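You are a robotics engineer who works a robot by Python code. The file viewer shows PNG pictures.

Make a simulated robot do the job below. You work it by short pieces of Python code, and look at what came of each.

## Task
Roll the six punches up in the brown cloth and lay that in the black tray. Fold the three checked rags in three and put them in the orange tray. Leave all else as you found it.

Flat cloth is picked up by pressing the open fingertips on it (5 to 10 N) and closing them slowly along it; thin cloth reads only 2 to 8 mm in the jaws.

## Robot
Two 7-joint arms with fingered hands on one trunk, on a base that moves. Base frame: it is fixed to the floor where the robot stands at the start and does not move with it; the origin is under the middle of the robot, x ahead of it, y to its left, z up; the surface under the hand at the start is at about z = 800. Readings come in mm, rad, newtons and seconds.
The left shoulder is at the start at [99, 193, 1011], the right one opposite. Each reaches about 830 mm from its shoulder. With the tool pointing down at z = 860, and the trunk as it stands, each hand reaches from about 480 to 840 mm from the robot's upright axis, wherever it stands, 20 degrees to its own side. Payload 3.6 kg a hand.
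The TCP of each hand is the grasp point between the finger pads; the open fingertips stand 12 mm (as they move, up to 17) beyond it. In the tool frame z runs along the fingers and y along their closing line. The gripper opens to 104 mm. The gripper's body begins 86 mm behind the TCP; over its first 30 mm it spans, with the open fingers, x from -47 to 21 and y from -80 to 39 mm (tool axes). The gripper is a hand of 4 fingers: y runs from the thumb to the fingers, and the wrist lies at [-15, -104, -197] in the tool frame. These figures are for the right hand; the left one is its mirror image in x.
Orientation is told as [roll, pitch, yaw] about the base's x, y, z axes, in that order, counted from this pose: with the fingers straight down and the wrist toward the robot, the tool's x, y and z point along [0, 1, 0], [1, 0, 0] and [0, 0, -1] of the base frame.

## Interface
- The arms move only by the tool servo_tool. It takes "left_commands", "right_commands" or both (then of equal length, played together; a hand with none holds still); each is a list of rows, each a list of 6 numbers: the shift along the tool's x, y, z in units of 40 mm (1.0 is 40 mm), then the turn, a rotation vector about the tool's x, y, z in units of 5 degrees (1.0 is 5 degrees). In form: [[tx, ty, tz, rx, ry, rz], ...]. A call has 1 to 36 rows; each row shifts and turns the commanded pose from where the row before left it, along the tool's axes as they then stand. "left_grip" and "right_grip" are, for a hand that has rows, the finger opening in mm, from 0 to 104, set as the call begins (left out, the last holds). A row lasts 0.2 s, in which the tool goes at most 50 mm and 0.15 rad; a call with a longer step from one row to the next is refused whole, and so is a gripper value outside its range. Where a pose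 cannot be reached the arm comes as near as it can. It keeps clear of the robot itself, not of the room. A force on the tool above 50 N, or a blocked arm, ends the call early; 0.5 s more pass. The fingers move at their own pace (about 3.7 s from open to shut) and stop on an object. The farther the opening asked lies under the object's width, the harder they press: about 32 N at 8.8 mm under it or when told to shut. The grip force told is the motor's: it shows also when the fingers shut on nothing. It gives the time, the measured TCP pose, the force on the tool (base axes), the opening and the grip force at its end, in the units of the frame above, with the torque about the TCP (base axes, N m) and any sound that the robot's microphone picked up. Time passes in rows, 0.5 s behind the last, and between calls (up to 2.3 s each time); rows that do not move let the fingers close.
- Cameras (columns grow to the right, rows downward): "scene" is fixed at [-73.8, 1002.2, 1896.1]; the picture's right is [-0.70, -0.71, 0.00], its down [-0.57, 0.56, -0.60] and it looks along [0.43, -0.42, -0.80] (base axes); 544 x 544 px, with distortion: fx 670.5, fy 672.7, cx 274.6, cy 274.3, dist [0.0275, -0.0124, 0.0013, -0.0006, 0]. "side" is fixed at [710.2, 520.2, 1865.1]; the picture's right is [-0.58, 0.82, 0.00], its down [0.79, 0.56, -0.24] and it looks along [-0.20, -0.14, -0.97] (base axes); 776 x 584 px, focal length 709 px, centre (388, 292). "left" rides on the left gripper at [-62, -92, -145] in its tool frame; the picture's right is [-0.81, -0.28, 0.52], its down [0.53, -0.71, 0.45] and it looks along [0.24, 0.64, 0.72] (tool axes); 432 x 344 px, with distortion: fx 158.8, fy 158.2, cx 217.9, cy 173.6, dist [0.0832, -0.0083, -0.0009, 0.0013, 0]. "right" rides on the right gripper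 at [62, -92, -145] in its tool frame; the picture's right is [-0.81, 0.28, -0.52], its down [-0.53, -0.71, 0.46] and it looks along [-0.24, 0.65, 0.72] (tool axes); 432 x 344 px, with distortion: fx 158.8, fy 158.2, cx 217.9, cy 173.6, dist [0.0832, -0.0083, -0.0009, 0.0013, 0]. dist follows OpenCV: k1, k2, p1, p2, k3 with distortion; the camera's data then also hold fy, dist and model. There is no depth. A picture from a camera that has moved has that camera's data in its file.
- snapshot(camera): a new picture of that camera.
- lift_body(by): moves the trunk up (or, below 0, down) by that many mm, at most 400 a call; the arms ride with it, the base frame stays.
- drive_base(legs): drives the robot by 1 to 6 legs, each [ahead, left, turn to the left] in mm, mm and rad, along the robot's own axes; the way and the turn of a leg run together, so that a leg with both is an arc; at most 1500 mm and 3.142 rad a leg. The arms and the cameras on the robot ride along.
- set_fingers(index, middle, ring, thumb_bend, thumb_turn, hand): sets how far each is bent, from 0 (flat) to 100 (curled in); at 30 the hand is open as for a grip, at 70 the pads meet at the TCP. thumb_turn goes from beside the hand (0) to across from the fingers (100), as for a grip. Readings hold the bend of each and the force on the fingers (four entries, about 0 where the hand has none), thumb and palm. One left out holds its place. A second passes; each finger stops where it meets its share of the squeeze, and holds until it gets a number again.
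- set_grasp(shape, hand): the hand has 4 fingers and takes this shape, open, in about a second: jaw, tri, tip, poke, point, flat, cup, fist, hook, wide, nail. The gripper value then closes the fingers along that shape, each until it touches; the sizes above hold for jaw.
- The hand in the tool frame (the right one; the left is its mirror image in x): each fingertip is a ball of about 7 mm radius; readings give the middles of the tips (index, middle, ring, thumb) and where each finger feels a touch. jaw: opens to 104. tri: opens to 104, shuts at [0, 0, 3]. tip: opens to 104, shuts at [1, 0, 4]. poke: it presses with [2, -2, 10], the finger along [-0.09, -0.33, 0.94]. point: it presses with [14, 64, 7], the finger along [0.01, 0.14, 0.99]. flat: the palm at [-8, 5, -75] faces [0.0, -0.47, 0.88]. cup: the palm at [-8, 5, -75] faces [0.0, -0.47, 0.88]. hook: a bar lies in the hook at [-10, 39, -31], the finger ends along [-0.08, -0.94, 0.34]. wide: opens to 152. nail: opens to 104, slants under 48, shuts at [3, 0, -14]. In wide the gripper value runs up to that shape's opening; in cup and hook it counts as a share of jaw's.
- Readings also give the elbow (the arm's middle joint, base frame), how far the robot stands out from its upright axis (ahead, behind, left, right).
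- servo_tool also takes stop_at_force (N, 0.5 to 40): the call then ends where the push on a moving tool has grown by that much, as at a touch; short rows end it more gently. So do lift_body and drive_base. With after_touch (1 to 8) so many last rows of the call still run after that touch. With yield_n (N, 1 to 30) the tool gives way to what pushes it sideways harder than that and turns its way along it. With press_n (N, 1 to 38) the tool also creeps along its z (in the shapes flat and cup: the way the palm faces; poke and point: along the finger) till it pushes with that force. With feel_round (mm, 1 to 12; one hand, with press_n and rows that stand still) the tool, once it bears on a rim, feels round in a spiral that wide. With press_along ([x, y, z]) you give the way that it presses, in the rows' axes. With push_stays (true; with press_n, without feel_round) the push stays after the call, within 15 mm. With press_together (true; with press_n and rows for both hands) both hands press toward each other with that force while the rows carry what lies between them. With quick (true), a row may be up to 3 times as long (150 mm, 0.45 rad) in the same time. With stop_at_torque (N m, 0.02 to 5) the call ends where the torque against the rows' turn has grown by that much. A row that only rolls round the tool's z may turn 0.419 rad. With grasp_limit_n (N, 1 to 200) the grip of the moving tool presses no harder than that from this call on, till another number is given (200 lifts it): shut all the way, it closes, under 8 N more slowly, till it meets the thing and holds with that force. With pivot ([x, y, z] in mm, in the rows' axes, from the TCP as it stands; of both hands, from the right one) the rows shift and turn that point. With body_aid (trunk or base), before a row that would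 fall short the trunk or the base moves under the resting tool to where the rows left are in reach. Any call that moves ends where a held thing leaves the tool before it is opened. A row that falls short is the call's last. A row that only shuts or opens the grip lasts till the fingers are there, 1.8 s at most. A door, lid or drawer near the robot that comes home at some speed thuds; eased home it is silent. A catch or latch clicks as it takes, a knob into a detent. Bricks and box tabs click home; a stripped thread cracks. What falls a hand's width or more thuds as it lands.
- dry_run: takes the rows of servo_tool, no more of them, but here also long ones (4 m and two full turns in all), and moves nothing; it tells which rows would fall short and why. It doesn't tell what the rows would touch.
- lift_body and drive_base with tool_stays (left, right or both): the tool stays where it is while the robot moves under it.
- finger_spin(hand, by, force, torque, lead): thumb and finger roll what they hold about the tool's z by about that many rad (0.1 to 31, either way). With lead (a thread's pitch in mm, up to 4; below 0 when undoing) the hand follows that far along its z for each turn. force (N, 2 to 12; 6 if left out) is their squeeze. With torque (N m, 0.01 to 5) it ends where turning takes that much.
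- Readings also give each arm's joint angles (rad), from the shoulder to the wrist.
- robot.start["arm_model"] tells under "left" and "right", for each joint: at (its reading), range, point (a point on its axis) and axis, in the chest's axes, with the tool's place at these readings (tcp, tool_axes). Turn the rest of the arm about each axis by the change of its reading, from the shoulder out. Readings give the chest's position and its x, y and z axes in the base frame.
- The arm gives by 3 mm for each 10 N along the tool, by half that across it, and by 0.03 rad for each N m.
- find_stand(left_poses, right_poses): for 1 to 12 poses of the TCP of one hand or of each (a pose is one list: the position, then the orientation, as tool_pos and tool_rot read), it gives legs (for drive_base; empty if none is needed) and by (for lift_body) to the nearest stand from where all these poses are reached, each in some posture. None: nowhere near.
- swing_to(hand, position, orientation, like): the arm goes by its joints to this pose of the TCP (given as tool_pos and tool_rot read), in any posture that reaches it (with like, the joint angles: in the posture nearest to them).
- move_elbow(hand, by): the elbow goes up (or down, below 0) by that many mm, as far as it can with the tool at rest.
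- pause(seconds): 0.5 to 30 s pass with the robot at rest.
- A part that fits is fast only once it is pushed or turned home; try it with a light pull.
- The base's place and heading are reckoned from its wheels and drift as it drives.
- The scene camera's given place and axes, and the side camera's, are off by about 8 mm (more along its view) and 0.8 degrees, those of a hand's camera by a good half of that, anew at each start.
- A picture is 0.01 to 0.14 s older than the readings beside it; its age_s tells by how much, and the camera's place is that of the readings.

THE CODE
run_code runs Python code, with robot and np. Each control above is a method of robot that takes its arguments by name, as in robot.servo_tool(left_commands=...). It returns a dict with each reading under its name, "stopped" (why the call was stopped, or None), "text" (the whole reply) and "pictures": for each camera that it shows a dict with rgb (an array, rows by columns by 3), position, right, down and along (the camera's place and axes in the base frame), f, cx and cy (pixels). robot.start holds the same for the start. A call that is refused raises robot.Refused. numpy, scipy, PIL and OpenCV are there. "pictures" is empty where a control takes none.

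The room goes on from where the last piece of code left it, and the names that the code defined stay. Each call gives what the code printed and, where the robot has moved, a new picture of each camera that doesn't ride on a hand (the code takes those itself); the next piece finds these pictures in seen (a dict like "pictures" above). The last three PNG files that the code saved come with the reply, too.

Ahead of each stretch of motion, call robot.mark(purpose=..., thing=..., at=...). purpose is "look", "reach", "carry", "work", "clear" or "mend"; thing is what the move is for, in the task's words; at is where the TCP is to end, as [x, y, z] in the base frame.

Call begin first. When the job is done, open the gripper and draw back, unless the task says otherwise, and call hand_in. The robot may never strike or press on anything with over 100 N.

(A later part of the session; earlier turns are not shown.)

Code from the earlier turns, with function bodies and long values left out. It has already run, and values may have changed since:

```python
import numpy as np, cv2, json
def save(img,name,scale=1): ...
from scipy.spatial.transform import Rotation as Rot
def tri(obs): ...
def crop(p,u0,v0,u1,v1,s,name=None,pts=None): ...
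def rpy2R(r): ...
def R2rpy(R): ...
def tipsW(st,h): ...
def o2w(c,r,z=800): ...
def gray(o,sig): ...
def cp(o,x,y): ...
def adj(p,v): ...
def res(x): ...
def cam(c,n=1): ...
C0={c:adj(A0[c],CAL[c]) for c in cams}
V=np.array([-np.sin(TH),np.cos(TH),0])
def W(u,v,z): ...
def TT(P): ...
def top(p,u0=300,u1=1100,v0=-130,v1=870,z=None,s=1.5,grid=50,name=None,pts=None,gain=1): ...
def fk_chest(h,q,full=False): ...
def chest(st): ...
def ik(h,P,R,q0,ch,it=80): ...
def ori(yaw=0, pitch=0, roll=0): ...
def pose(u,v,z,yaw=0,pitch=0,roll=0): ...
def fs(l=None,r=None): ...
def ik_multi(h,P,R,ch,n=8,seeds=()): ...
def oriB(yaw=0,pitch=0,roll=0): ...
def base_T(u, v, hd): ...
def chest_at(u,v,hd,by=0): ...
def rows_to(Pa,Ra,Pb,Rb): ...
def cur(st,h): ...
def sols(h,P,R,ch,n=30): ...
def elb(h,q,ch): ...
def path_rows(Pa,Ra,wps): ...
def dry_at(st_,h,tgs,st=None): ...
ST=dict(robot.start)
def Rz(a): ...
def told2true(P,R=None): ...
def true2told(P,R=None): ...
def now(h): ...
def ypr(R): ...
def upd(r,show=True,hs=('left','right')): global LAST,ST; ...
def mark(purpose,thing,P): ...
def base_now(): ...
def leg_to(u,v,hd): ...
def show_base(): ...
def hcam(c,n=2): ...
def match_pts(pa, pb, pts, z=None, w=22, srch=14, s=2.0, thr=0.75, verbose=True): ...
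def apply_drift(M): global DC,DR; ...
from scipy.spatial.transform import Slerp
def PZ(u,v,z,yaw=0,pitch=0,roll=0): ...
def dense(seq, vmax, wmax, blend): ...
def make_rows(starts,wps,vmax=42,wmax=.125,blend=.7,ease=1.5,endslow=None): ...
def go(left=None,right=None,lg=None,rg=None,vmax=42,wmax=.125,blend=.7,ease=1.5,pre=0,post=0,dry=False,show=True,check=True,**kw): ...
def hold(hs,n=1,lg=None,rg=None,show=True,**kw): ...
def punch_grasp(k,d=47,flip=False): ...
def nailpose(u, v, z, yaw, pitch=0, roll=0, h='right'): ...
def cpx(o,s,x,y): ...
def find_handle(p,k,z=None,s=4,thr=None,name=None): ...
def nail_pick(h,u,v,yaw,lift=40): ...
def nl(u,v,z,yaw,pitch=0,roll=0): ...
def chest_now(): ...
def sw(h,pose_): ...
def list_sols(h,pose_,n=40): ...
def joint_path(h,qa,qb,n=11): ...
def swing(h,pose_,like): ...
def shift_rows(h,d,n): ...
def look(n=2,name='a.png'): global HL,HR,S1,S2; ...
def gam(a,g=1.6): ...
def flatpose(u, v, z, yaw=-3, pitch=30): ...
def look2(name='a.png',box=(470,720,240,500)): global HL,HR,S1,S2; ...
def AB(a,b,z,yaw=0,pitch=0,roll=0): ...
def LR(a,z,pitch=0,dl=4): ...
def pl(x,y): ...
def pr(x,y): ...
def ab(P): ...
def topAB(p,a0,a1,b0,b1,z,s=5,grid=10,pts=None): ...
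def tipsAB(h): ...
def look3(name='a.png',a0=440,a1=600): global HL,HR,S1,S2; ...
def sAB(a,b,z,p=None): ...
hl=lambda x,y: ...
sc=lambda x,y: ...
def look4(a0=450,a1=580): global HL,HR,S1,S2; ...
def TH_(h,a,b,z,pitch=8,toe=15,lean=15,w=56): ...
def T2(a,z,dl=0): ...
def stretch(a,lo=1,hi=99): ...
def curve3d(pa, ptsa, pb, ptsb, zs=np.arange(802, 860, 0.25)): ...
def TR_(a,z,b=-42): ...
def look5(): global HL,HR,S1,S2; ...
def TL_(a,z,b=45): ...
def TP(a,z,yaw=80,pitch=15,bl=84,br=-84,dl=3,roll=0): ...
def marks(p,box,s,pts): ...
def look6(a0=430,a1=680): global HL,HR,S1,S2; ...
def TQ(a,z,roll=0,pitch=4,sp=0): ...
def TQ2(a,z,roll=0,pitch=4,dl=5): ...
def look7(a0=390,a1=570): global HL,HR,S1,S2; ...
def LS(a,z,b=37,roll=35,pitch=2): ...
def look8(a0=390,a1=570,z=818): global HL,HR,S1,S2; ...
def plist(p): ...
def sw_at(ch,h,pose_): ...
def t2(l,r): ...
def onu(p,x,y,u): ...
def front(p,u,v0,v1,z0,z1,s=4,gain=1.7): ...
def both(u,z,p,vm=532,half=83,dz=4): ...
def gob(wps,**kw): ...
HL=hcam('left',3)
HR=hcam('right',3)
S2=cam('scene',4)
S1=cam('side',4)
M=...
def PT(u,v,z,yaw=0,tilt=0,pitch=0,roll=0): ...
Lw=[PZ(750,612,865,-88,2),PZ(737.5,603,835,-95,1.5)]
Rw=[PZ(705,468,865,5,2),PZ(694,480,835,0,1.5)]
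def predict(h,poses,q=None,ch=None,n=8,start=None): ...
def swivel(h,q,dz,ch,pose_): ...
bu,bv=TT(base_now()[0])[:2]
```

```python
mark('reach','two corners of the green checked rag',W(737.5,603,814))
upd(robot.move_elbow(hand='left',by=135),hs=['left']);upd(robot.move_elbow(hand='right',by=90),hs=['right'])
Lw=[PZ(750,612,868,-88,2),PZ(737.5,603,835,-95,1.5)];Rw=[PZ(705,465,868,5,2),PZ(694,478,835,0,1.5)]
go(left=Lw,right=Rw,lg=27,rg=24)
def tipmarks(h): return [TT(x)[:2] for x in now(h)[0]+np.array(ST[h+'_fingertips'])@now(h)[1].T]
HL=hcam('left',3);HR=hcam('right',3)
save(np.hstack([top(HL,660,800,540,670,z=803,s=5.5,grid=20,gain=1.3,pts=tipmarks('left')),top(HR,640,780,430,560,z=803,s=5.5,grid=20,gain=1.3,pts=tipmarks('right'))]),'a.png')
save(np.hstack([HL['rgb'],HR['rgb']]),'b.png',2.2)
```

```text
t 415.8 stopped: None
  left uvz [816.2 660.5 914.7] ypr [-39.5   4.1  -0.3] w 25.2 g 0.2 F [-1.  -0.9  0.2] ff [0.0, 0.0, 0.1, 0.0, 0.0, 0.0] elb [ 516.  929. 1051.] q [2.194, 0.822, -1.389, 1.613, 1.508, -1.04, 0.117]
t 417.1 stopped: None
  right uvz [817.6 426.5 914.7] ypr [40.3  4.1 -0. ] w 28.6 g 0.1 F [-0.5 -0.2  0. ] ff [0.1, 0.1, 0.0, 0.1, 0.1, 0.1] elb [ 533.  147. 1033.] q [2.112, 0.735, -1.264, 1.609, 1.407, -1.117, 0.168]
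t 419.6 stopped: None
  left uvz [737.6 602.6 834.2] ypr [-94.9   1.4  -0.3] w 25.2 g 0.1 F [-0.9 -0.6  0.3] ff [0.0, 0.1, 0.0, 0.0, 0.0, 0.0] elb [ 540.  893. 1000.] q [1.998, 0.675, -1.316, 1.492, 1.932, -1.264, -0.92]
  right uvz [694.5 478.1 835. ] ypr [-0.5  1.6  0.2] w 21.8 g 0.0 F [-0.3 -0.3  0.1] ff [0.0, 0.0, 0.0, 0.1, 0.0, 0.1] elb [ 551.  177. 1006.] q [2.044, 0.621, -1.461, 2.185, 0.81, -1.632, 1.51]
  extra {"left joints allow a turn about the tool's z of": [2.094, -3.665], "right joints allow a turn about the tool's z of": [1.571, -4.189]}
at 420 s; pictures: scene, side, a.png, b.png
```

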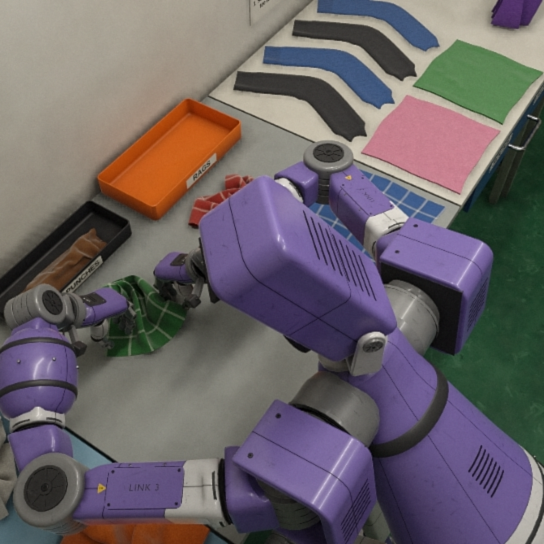

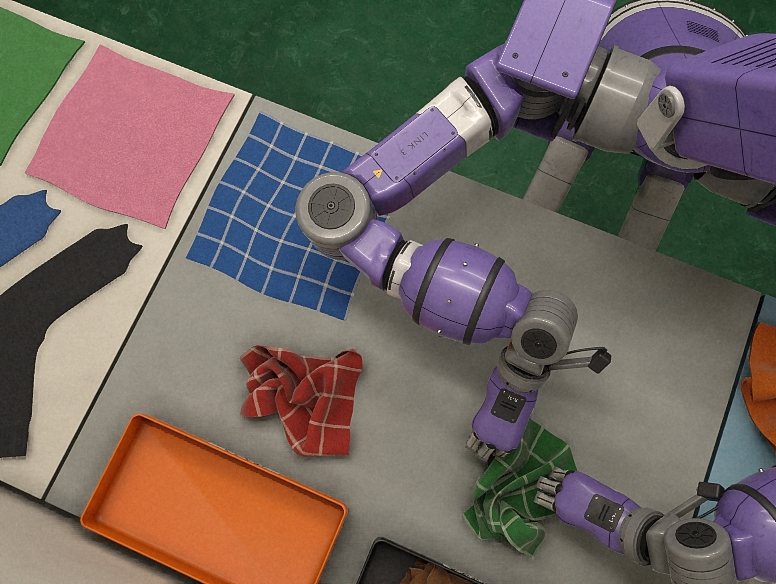

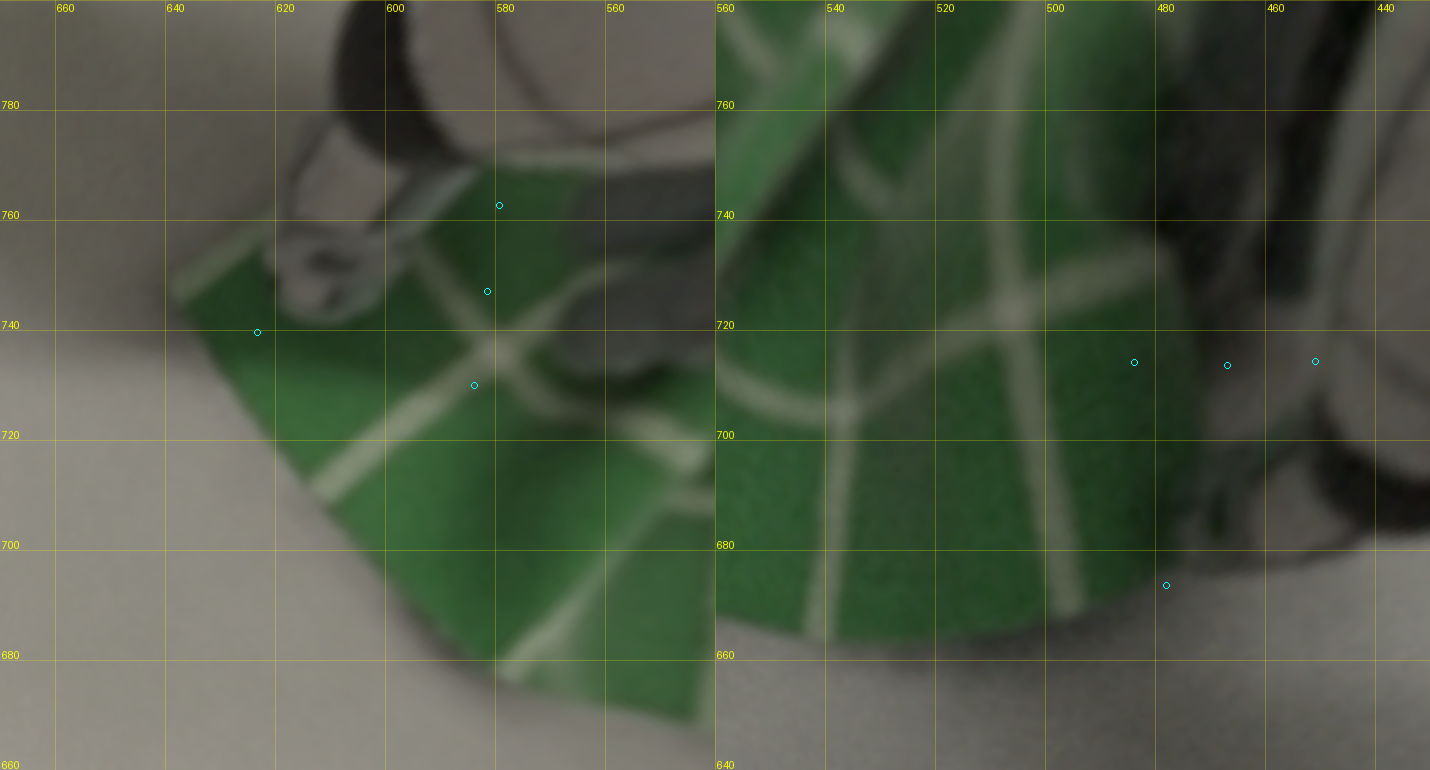

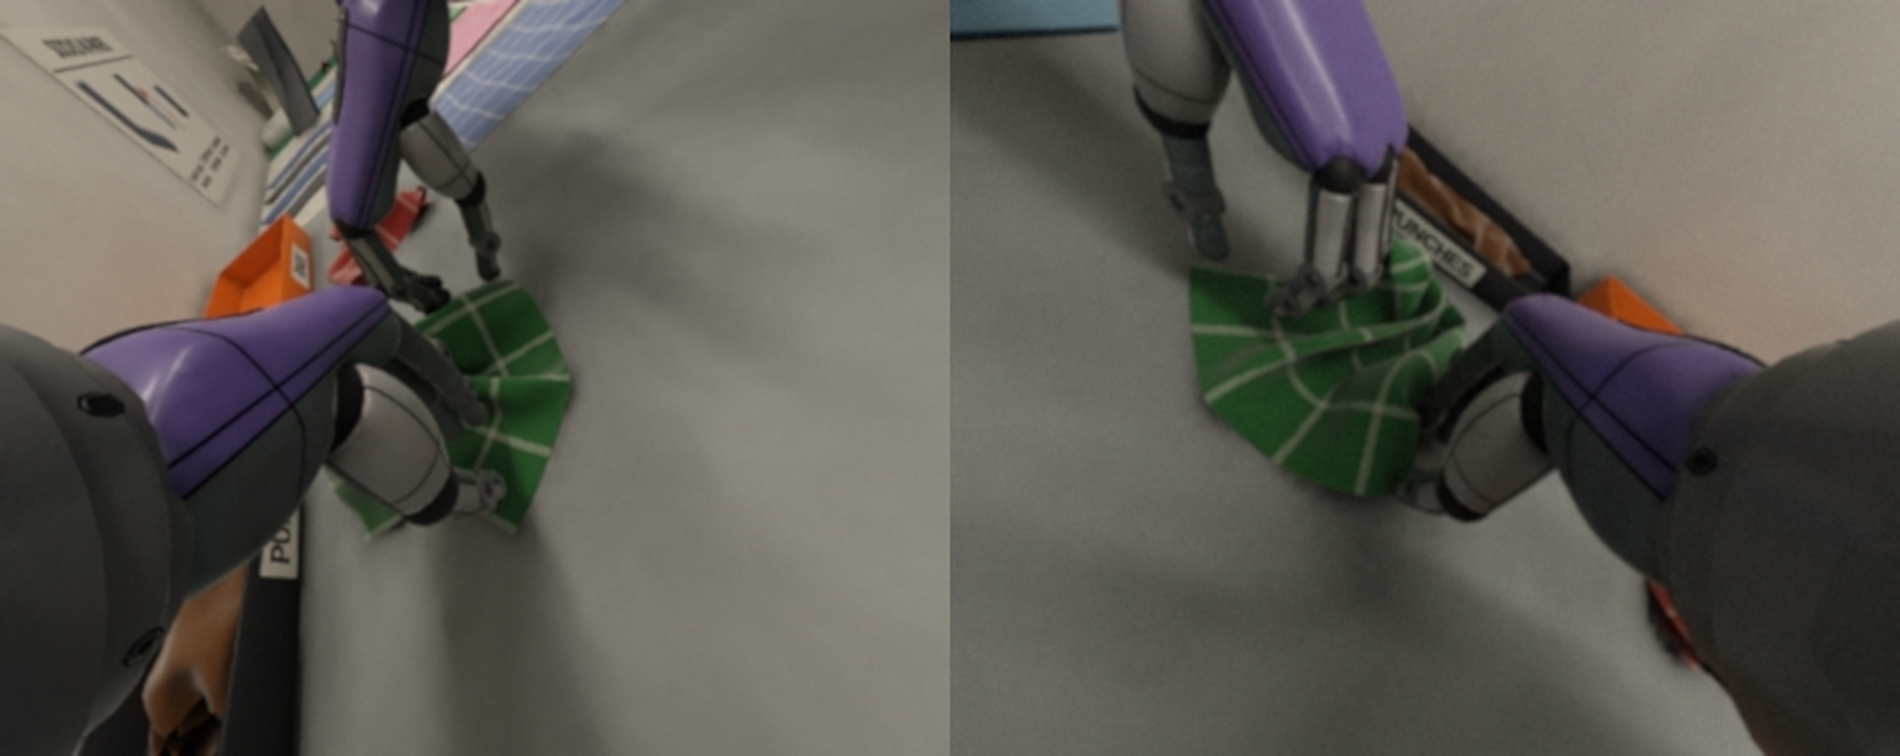

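```python
go(left=[PZ(740.5,604,817,-95,1.5)],right=[PZ(697.5,480,817,0,1.5)],vmax=12,show=False)
hold(['left','right'],5,press_n=6,show=False)
hold(['left','right'],8,lg=0,rg=0,press_n=5,grasp_limit_n=14)
mark('work','the green checked rag, to shake it out',W(850,628,1090))
go(left=[PZ(741,606,850,-93,1.5)],right=[PZ(700,475,850,0,1.5)],vmax=14,post=1)
look(2)
save(np.hstack([top(S1,630,870,420,680,z=820,s=3.4,grid=20,gain=1.4),cv2.resize(gam(crop(S2,70,230,230,390,5),1.5),(816,816))]),'b.png')
```

```text
t 425.2 stopped: None
  left uvz [740.4 603.6 813.3] ypr [-94.9   1.5   0.5] w 0.0 g 14.2 F [-1.9 -0.9  5.4] ff [0.1, 0.0, 0.0, 0.0, 0.7, 0.1] elb [538. 892. 988.] q [1.955, 0.674, -1.316, 1.482, 1.904, -1.23, -0.953]
  right uvz [696.5 480.2 813.4] ypr [ 0.1  1.3 -0. ] w 0.0 g 14.4 F [-1.2 -0.2  5.6] ff [0.0, 0.1, 0.0, 0.0, 0.0, 0.1] elb [549. 179. 993.] q [2.0, 0.614, -1.485, 2.162, 0.757, -1.6, 1.501]
  extra {'left_mean force': [-1.14, -1.22, 4.8], 'left_touch': [None, None, None, [-0.3, -14.8, 13.0]], 'right_mean force': [-1.58, -0.1, 4.8], "left joints allow a turn about the tool's z of": [2.094, -3.665], "right joints allow a turn about the tool's z of": [1.571, -4.189]}
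t 426.7 stopped: None
  left uvz [741.  606.5 847.2] ypr [-93.3   1.3  -0.3] w 0.0 g 14.1 F [-0.6 -0.9  0.3] ff [0.0, 0.1, 0.0, 0.0, 0.0, 0.1] elb [ 540.  894. 1003.] q [2.005, 0.679, -1.285, 1.491, 1.92, -1.285, -0.885]
  right uvz [700.6 474.6 848. ] ypr [ 0.1  1.1 -0.1] w 0.0 g 13.6 F [-0.3 -0.   0. ] ff [0.0, 0.0, 0.1, 0.1, 0.0, 0.0] elb [ 551.  175. 1010.] q [2.053, 0.627, -1.417, 2.164, 0.848, -1.639, 1.457]
  extra {"left joints allow a turn about the tool's z of": [2.094, -3.665], "right joints allow a turn about the tool's z of": [1.745, -4.014]}
at 427 s; pictures: scene, side, a.png, b.png
```

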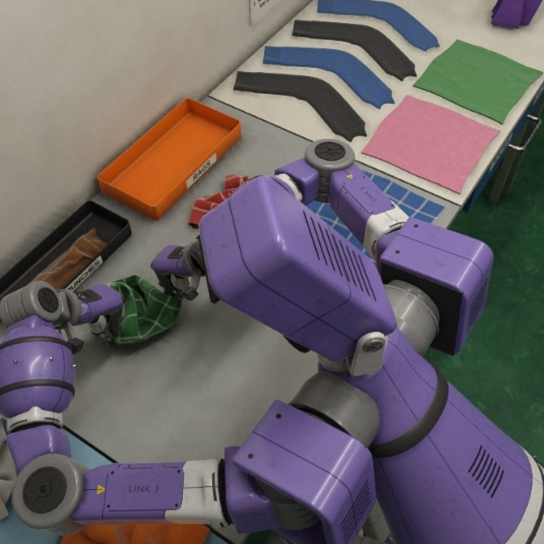

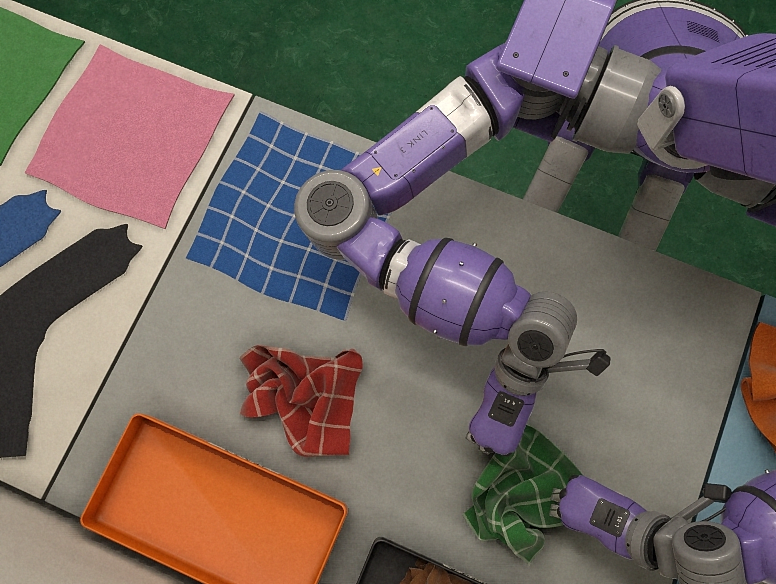

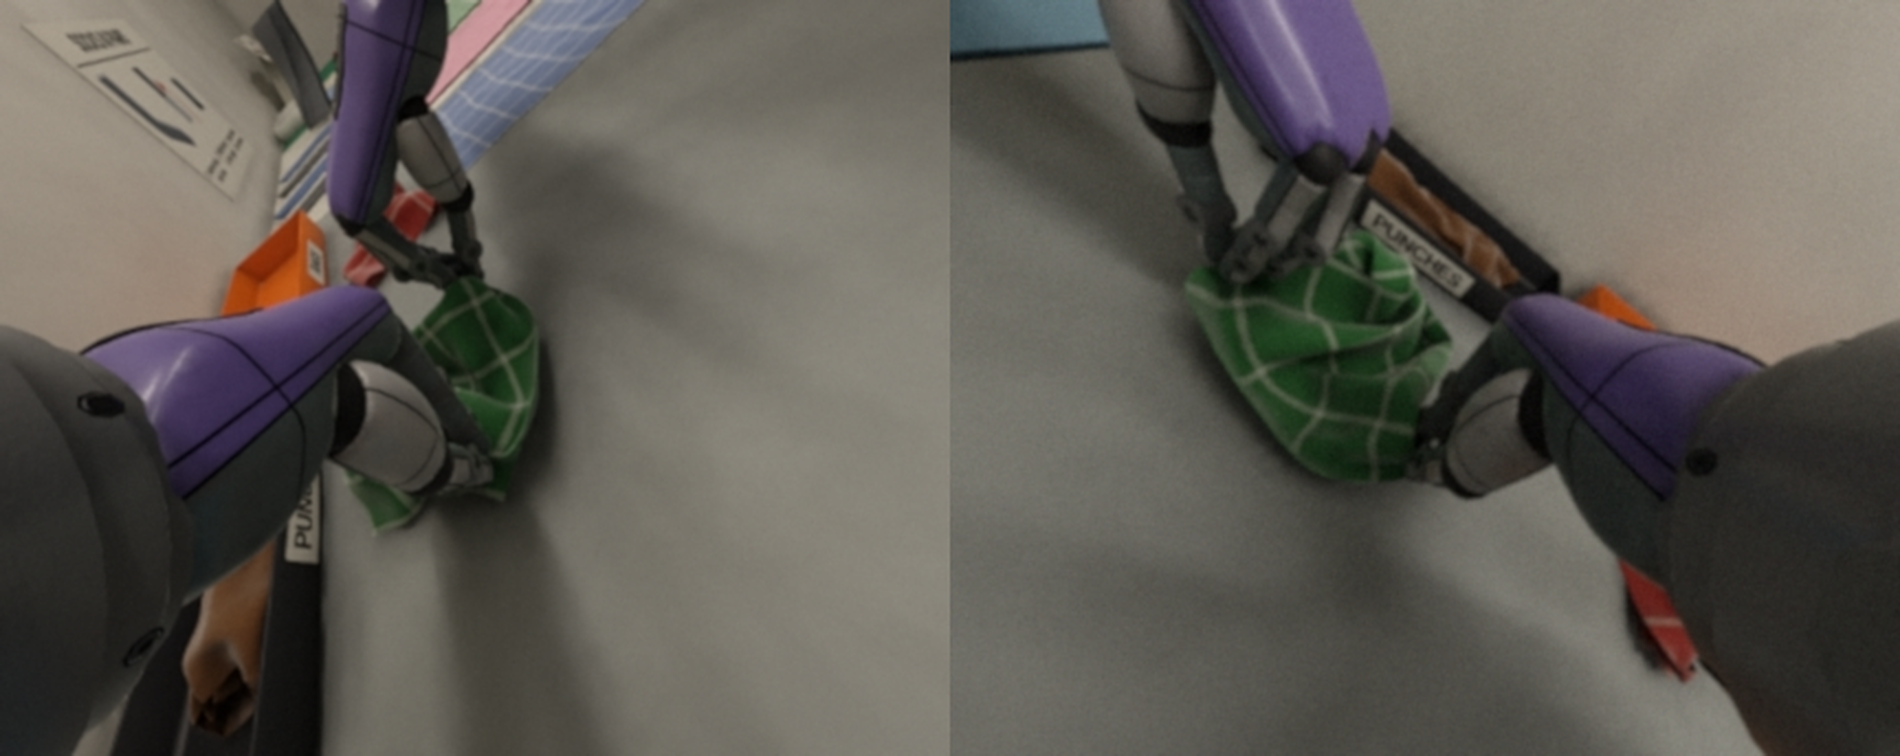

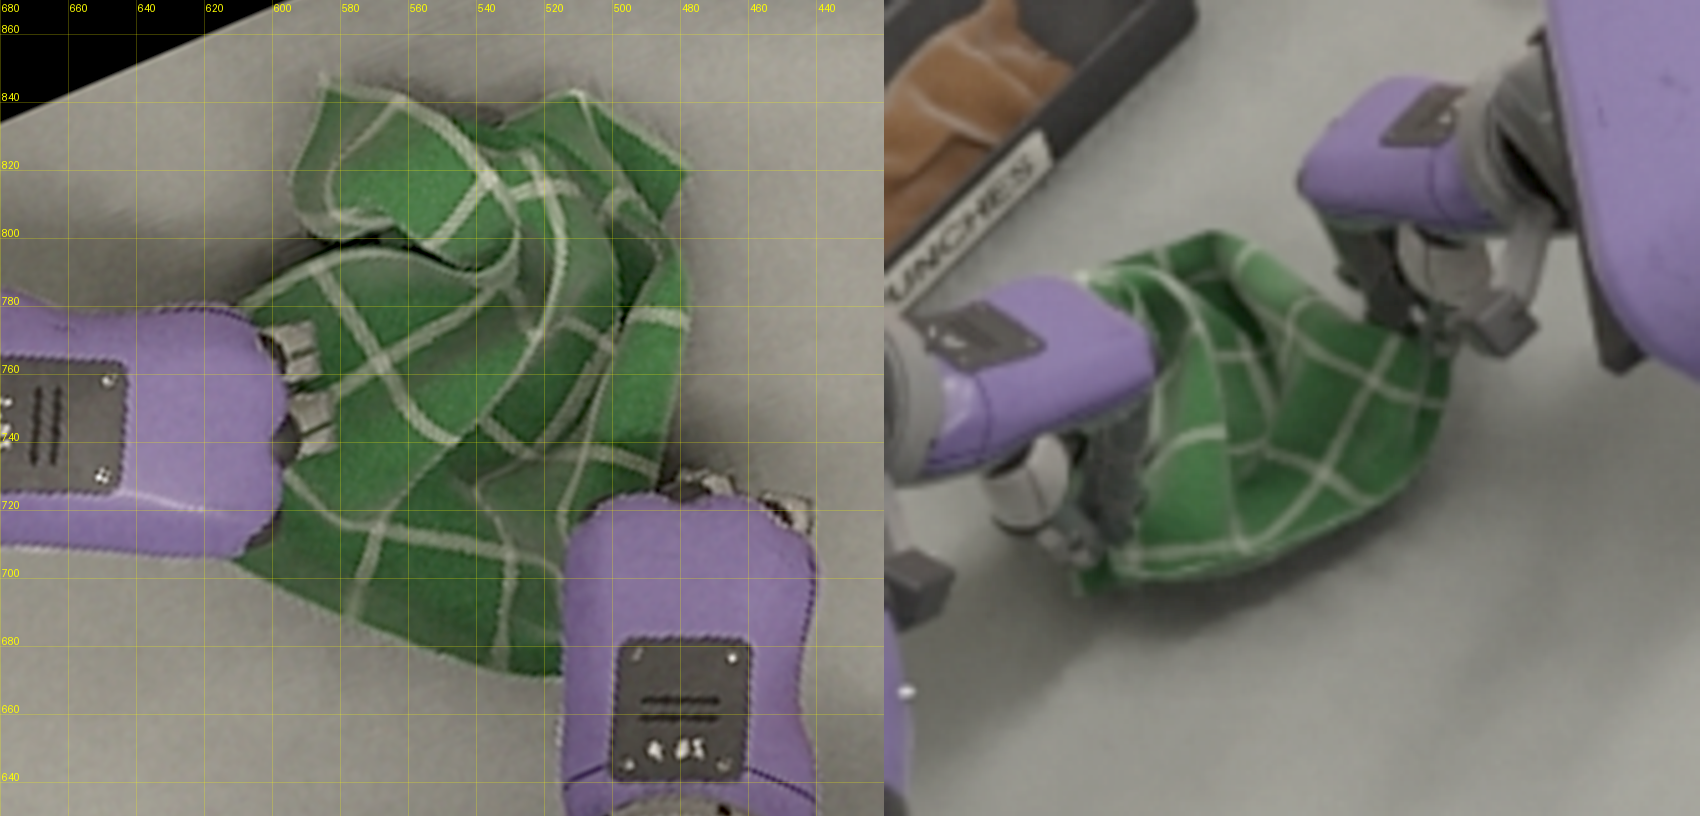

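```python
Lw=[PT(765,615,960,-72,12),PT(830,620,1095,-55,28)];Rw=[PT(745,455,960,-8,12),PT(830,445,1095,-18,28)]
go(left=Lw,right=Rw,vmax=36,post=2)
look(2)
save(np.hstack([top(S1,700,920,400,660,z=950,s=3.4,grid=20,gain=1.4),cv2.resize(gam(crop(S2,0,130,220,350,4),1.5),(748,748))]),'b.png')
```

```text
t 429.6 stopped: None
  left uvz [ 830.7  620.4 1094.8] ypr [-58.1  15.8  23.2] w 0.0 g 13.4 F [-1.2 -1.2 -0.6] ff [0.0, 0.0, 0.1, 0.0, 0.0, 0.1] elb [ 527.  905. 1108.] q [2.41, 0.719, -1.22, 1.595, 1.463, -1.101, -0.145]
  right uvz [ 828.1  445.7 1095.9] ypr [-20.1  27.    9.5] w 0.0 g 13.8 F [-1.2  0.5 -0.6] ff [0.0, 0.1, 0.1, 0.0, 0.0, 0.0] elb [ 559.  206. 1117.] q [2.424, 0.513, -1.285, 1.791, 0.723, -1.705, 1.426]
  extra {'left_mean force': [-0.94, -1.46, -0.45], 'right_mean force': [-1.29, 0.31, -0.27], "left joints allow a turn about the tool's z of": [1.571, -1.396], "right joints allow a turn about the tool's z of": [1.92, -2.793]}
at 432 s; pictures: scene, side, a.png, b.png
```

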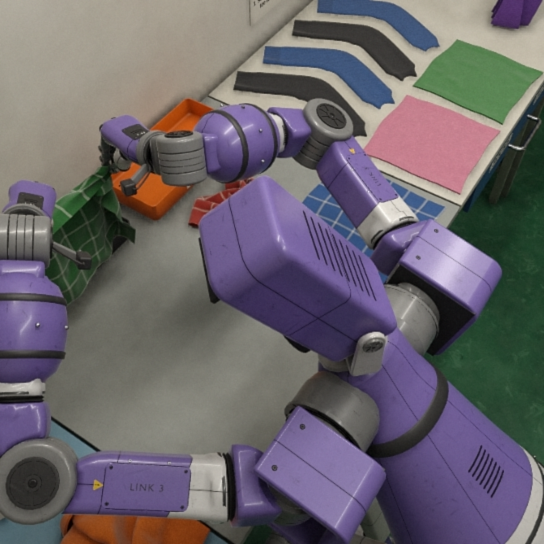

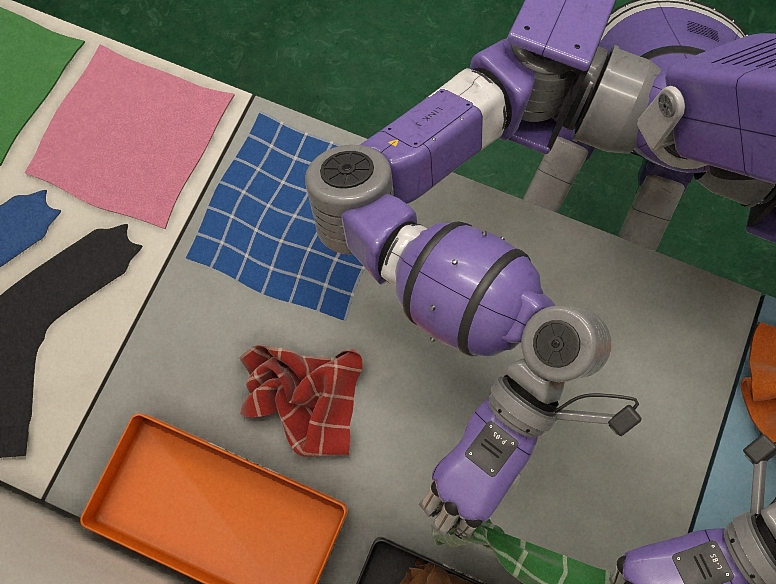

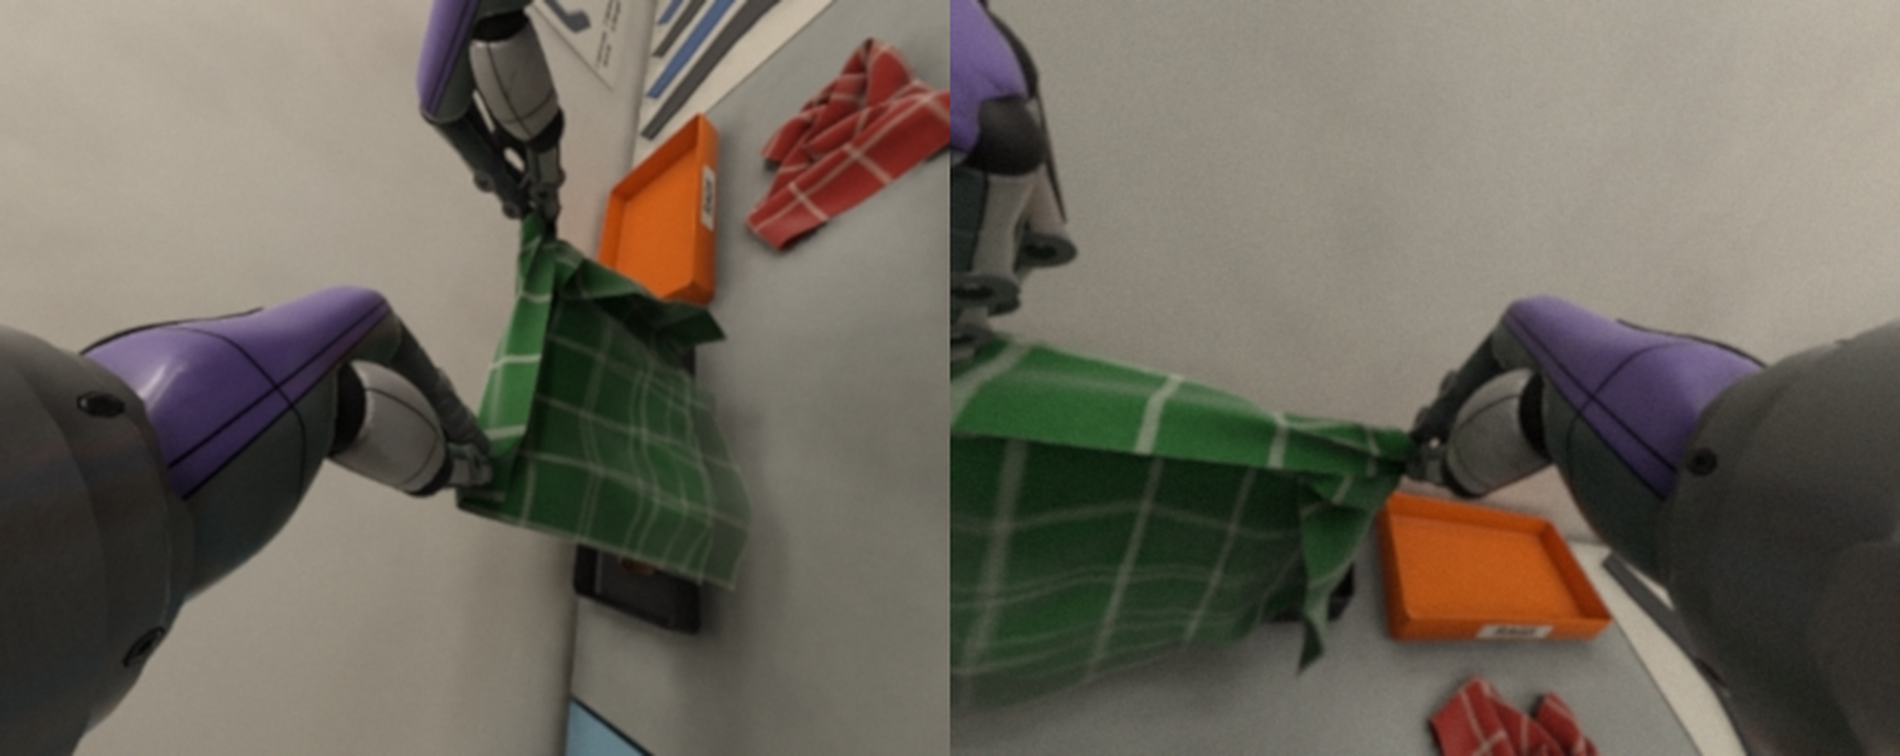

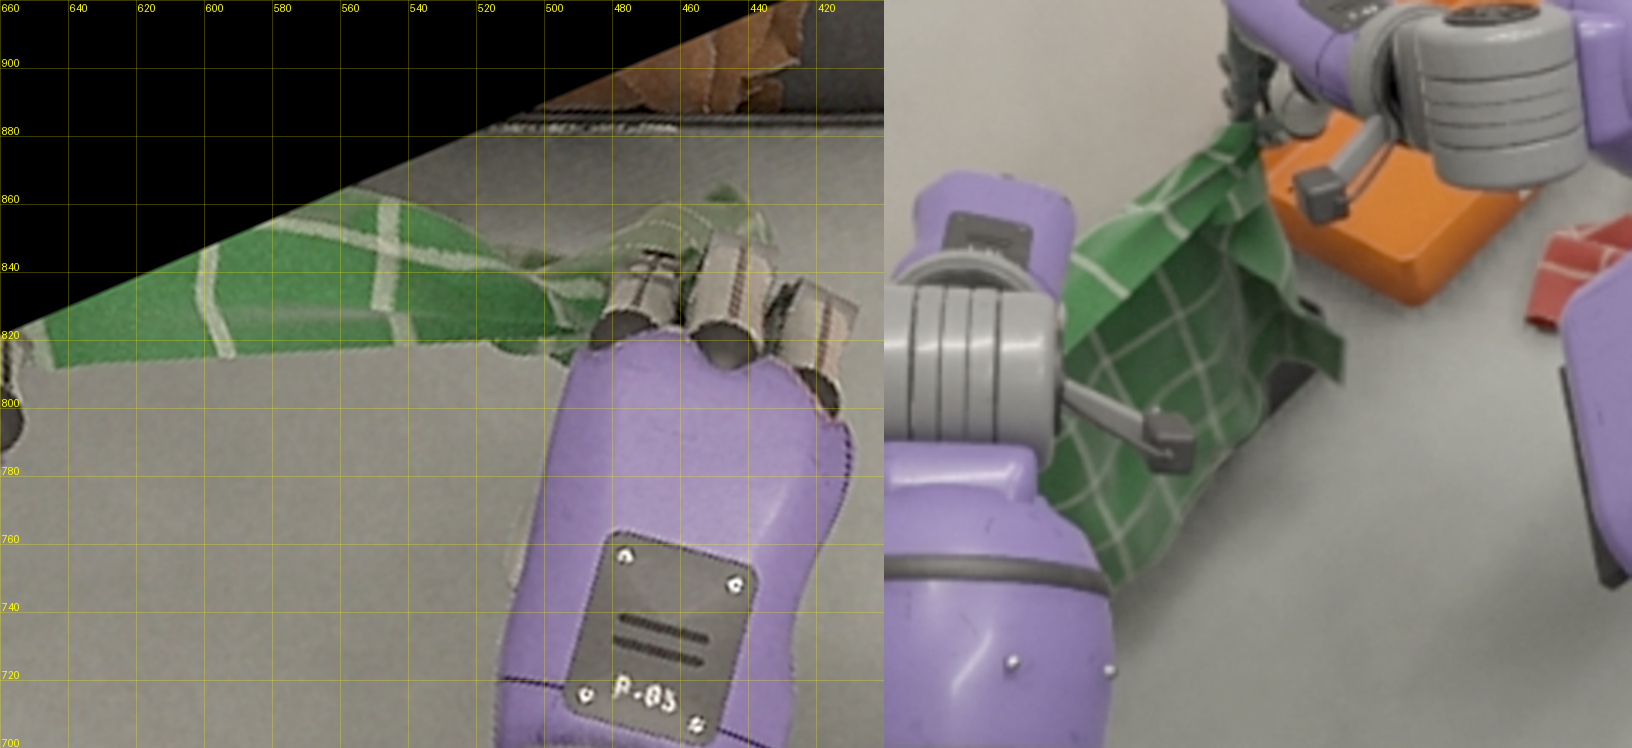

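```python
look(3)
print(t2((724,337),(1303,672)))
o=tri([(HL,724/2.2,337/2.2),(S2,135.6,243.2)]);print(TT(o[0]).round(),o[1])
o=tri([(HL,738/2.2,587/2.2),(S2,(1115-884)/3.4,130+592/3.4)]);print(TT(o[0]).round(),o[1])
save(np.hstack([front(HL,835,380,700,790,1110,s=2.8),front(S2,835,380,700,790,1110,s=2.8)]),'b.png')
```

```text
(array([829., 437., 873.]), array([2.4, 2.4]))
[843. 420. 850.] [np.float64(0.8607458129174796), np.float64(0.8607458129170554)]
[777. 649. 965.] [np.float64(2.619058842366705), np.float64(2.6190588423667416)]
at 433 s; pictures: a.png, b.png
```

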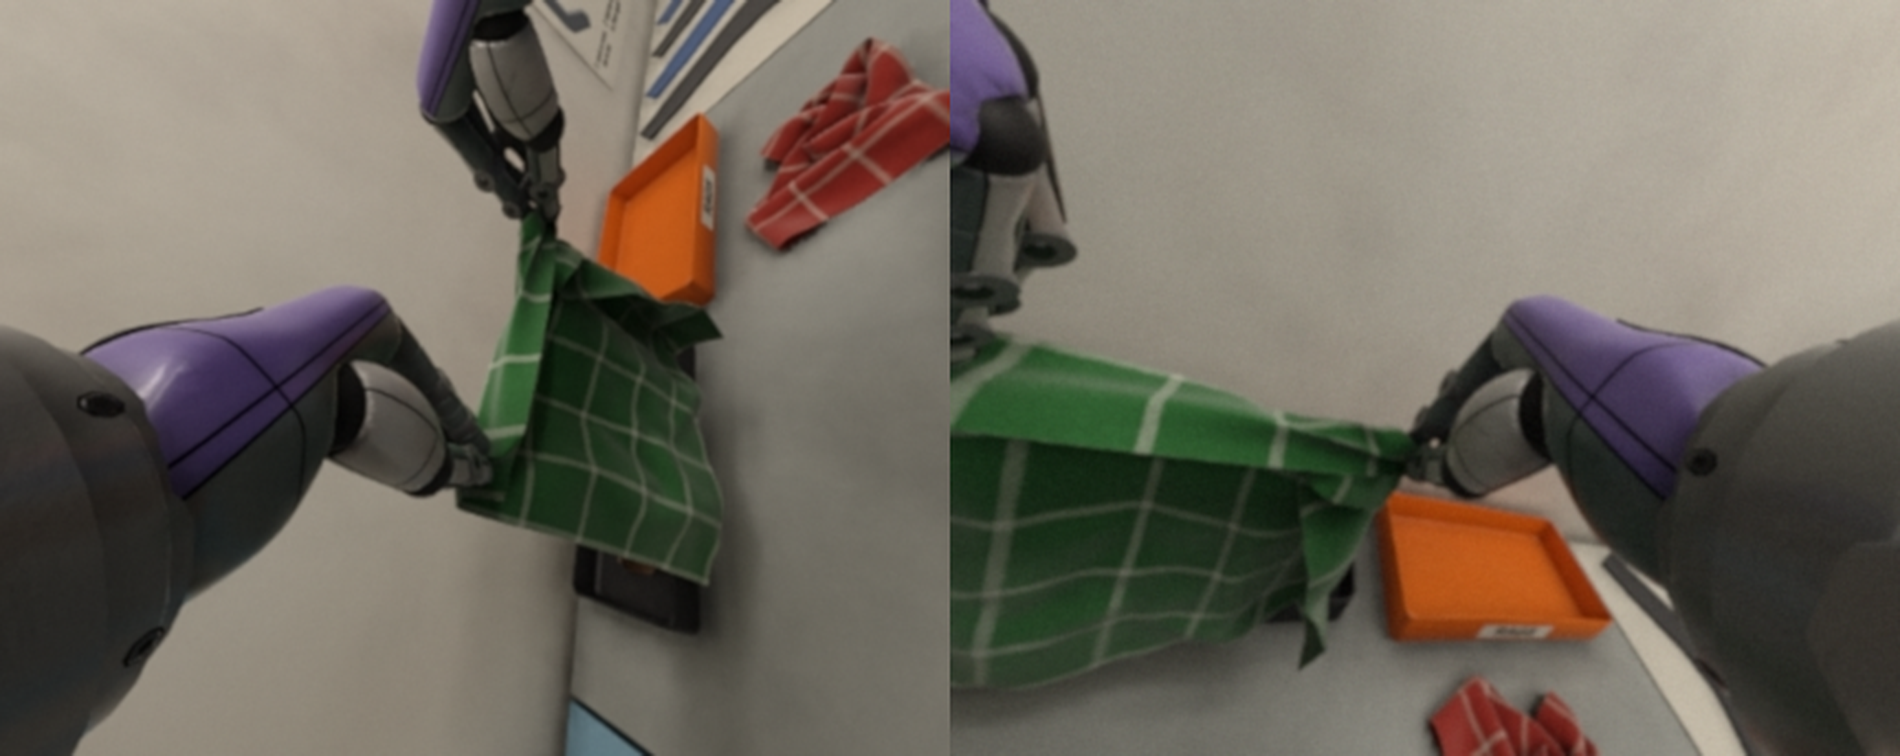

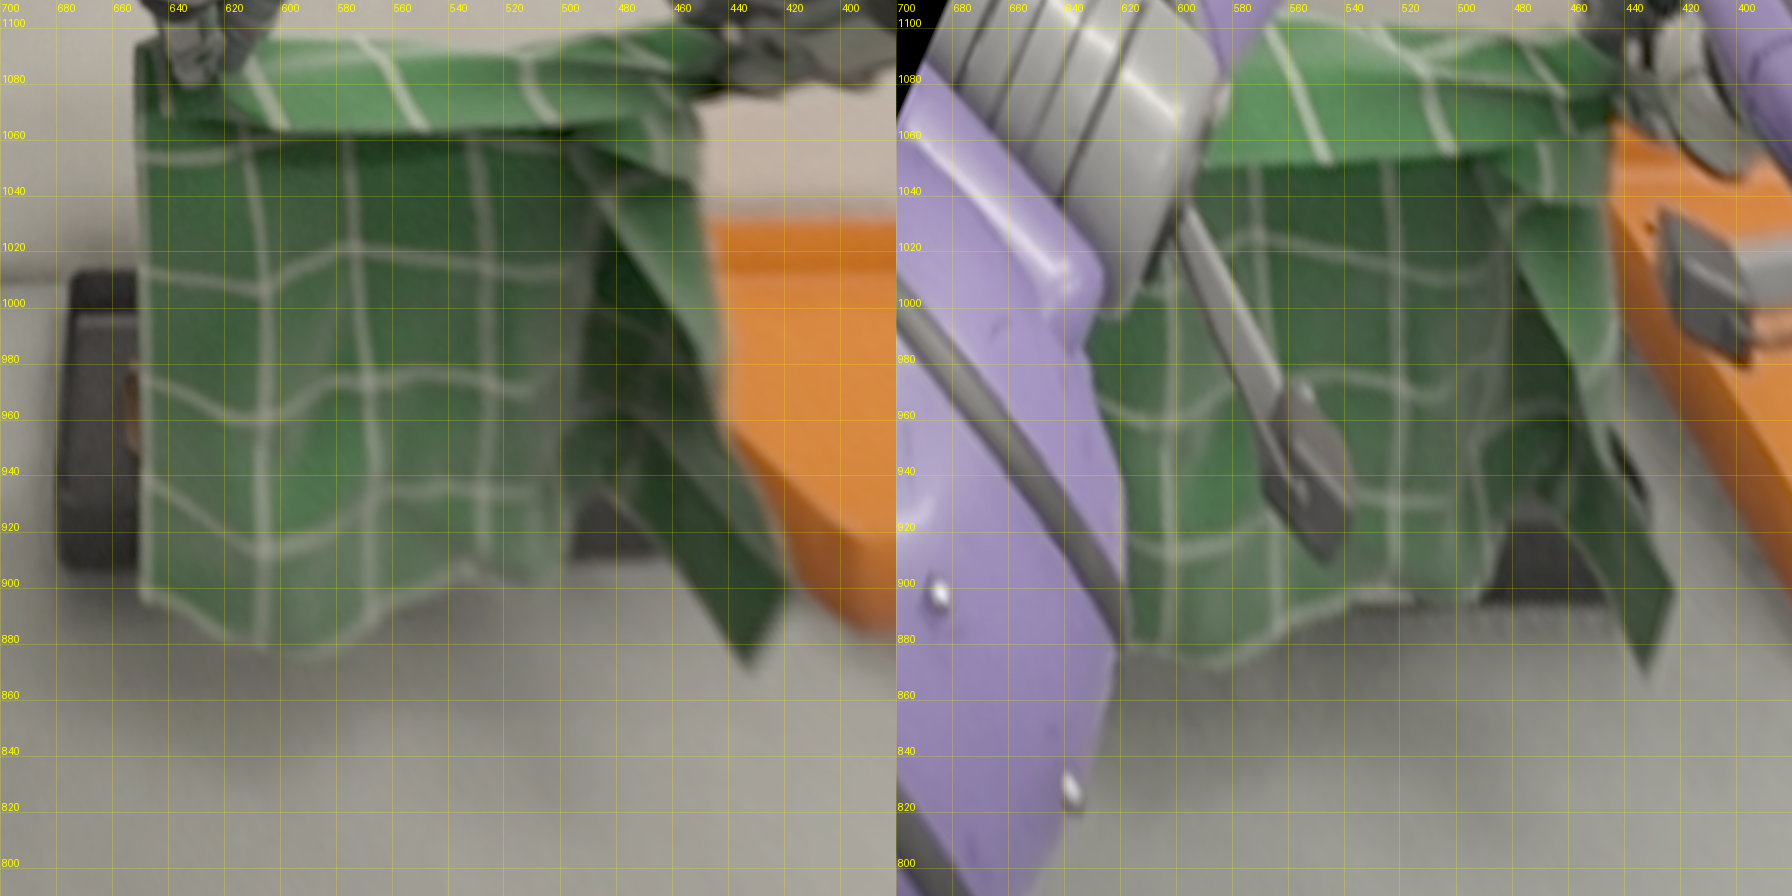

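```python
def pair(u,z,vm,half,yl,yr,tl): return PT(u,vm+half,z,yl,tl),PT(u,vm-half,z,yr,tl)
wps=[pair(842,1040,530,88,-52,-20,24),pair(800,1005,540,88,-50,-22,20),pair(720,940,550,88,-47,-24,14),pair(640,872,556,88,-44,-26,8),pair(612,845,557,88,-42,-26,4),pair(614,824,557,88,-42,-26,2)]
mark('work','the green checked rag, to lay it out flat',wps[-1][0][0])
gob(wps,vmax=24,ease=2,post=1)
look(2)
save(top(S1,560,900,370,720,z=805,s=2.6,grid=20,gain=1.4),'b.png')
```

```text
t 436.8 stopped: None
  left uvz [614.3 645.7 823.3] ypr [-41.8   1.5   1.7] w 0.0 g 13.7 F [-0.7 -1.   0.4] ff [0.0, 0.0, 0.0, 0.0, 0.0, 0.1] elb [ 431.  994. 1017.] q [1.983, 1.159, -1.454, 2.454, 1.042, -1.045, 0.661]
  right uvz [613.7 469.3 824.2] ypr [-26.    1.9   1. ] w 0.0 g 13.7 F [-0.4  0.4  0.1] ff [0.1, 0.0, 0.0, 0.1, 0.1, 0.0] elb [ 572.  233. 1103.] q [2.419, 0.421, -1.883, 2.372, 1.091, -1.765, 2.407]
  extra {"left joints allow a turn about the tool's z of": [3.84, -0.175], "right joints allow a turn about the tool's z of": [0.698, -1.571]}
at 437 s; pictures: scene, side, a.png, b.png
```

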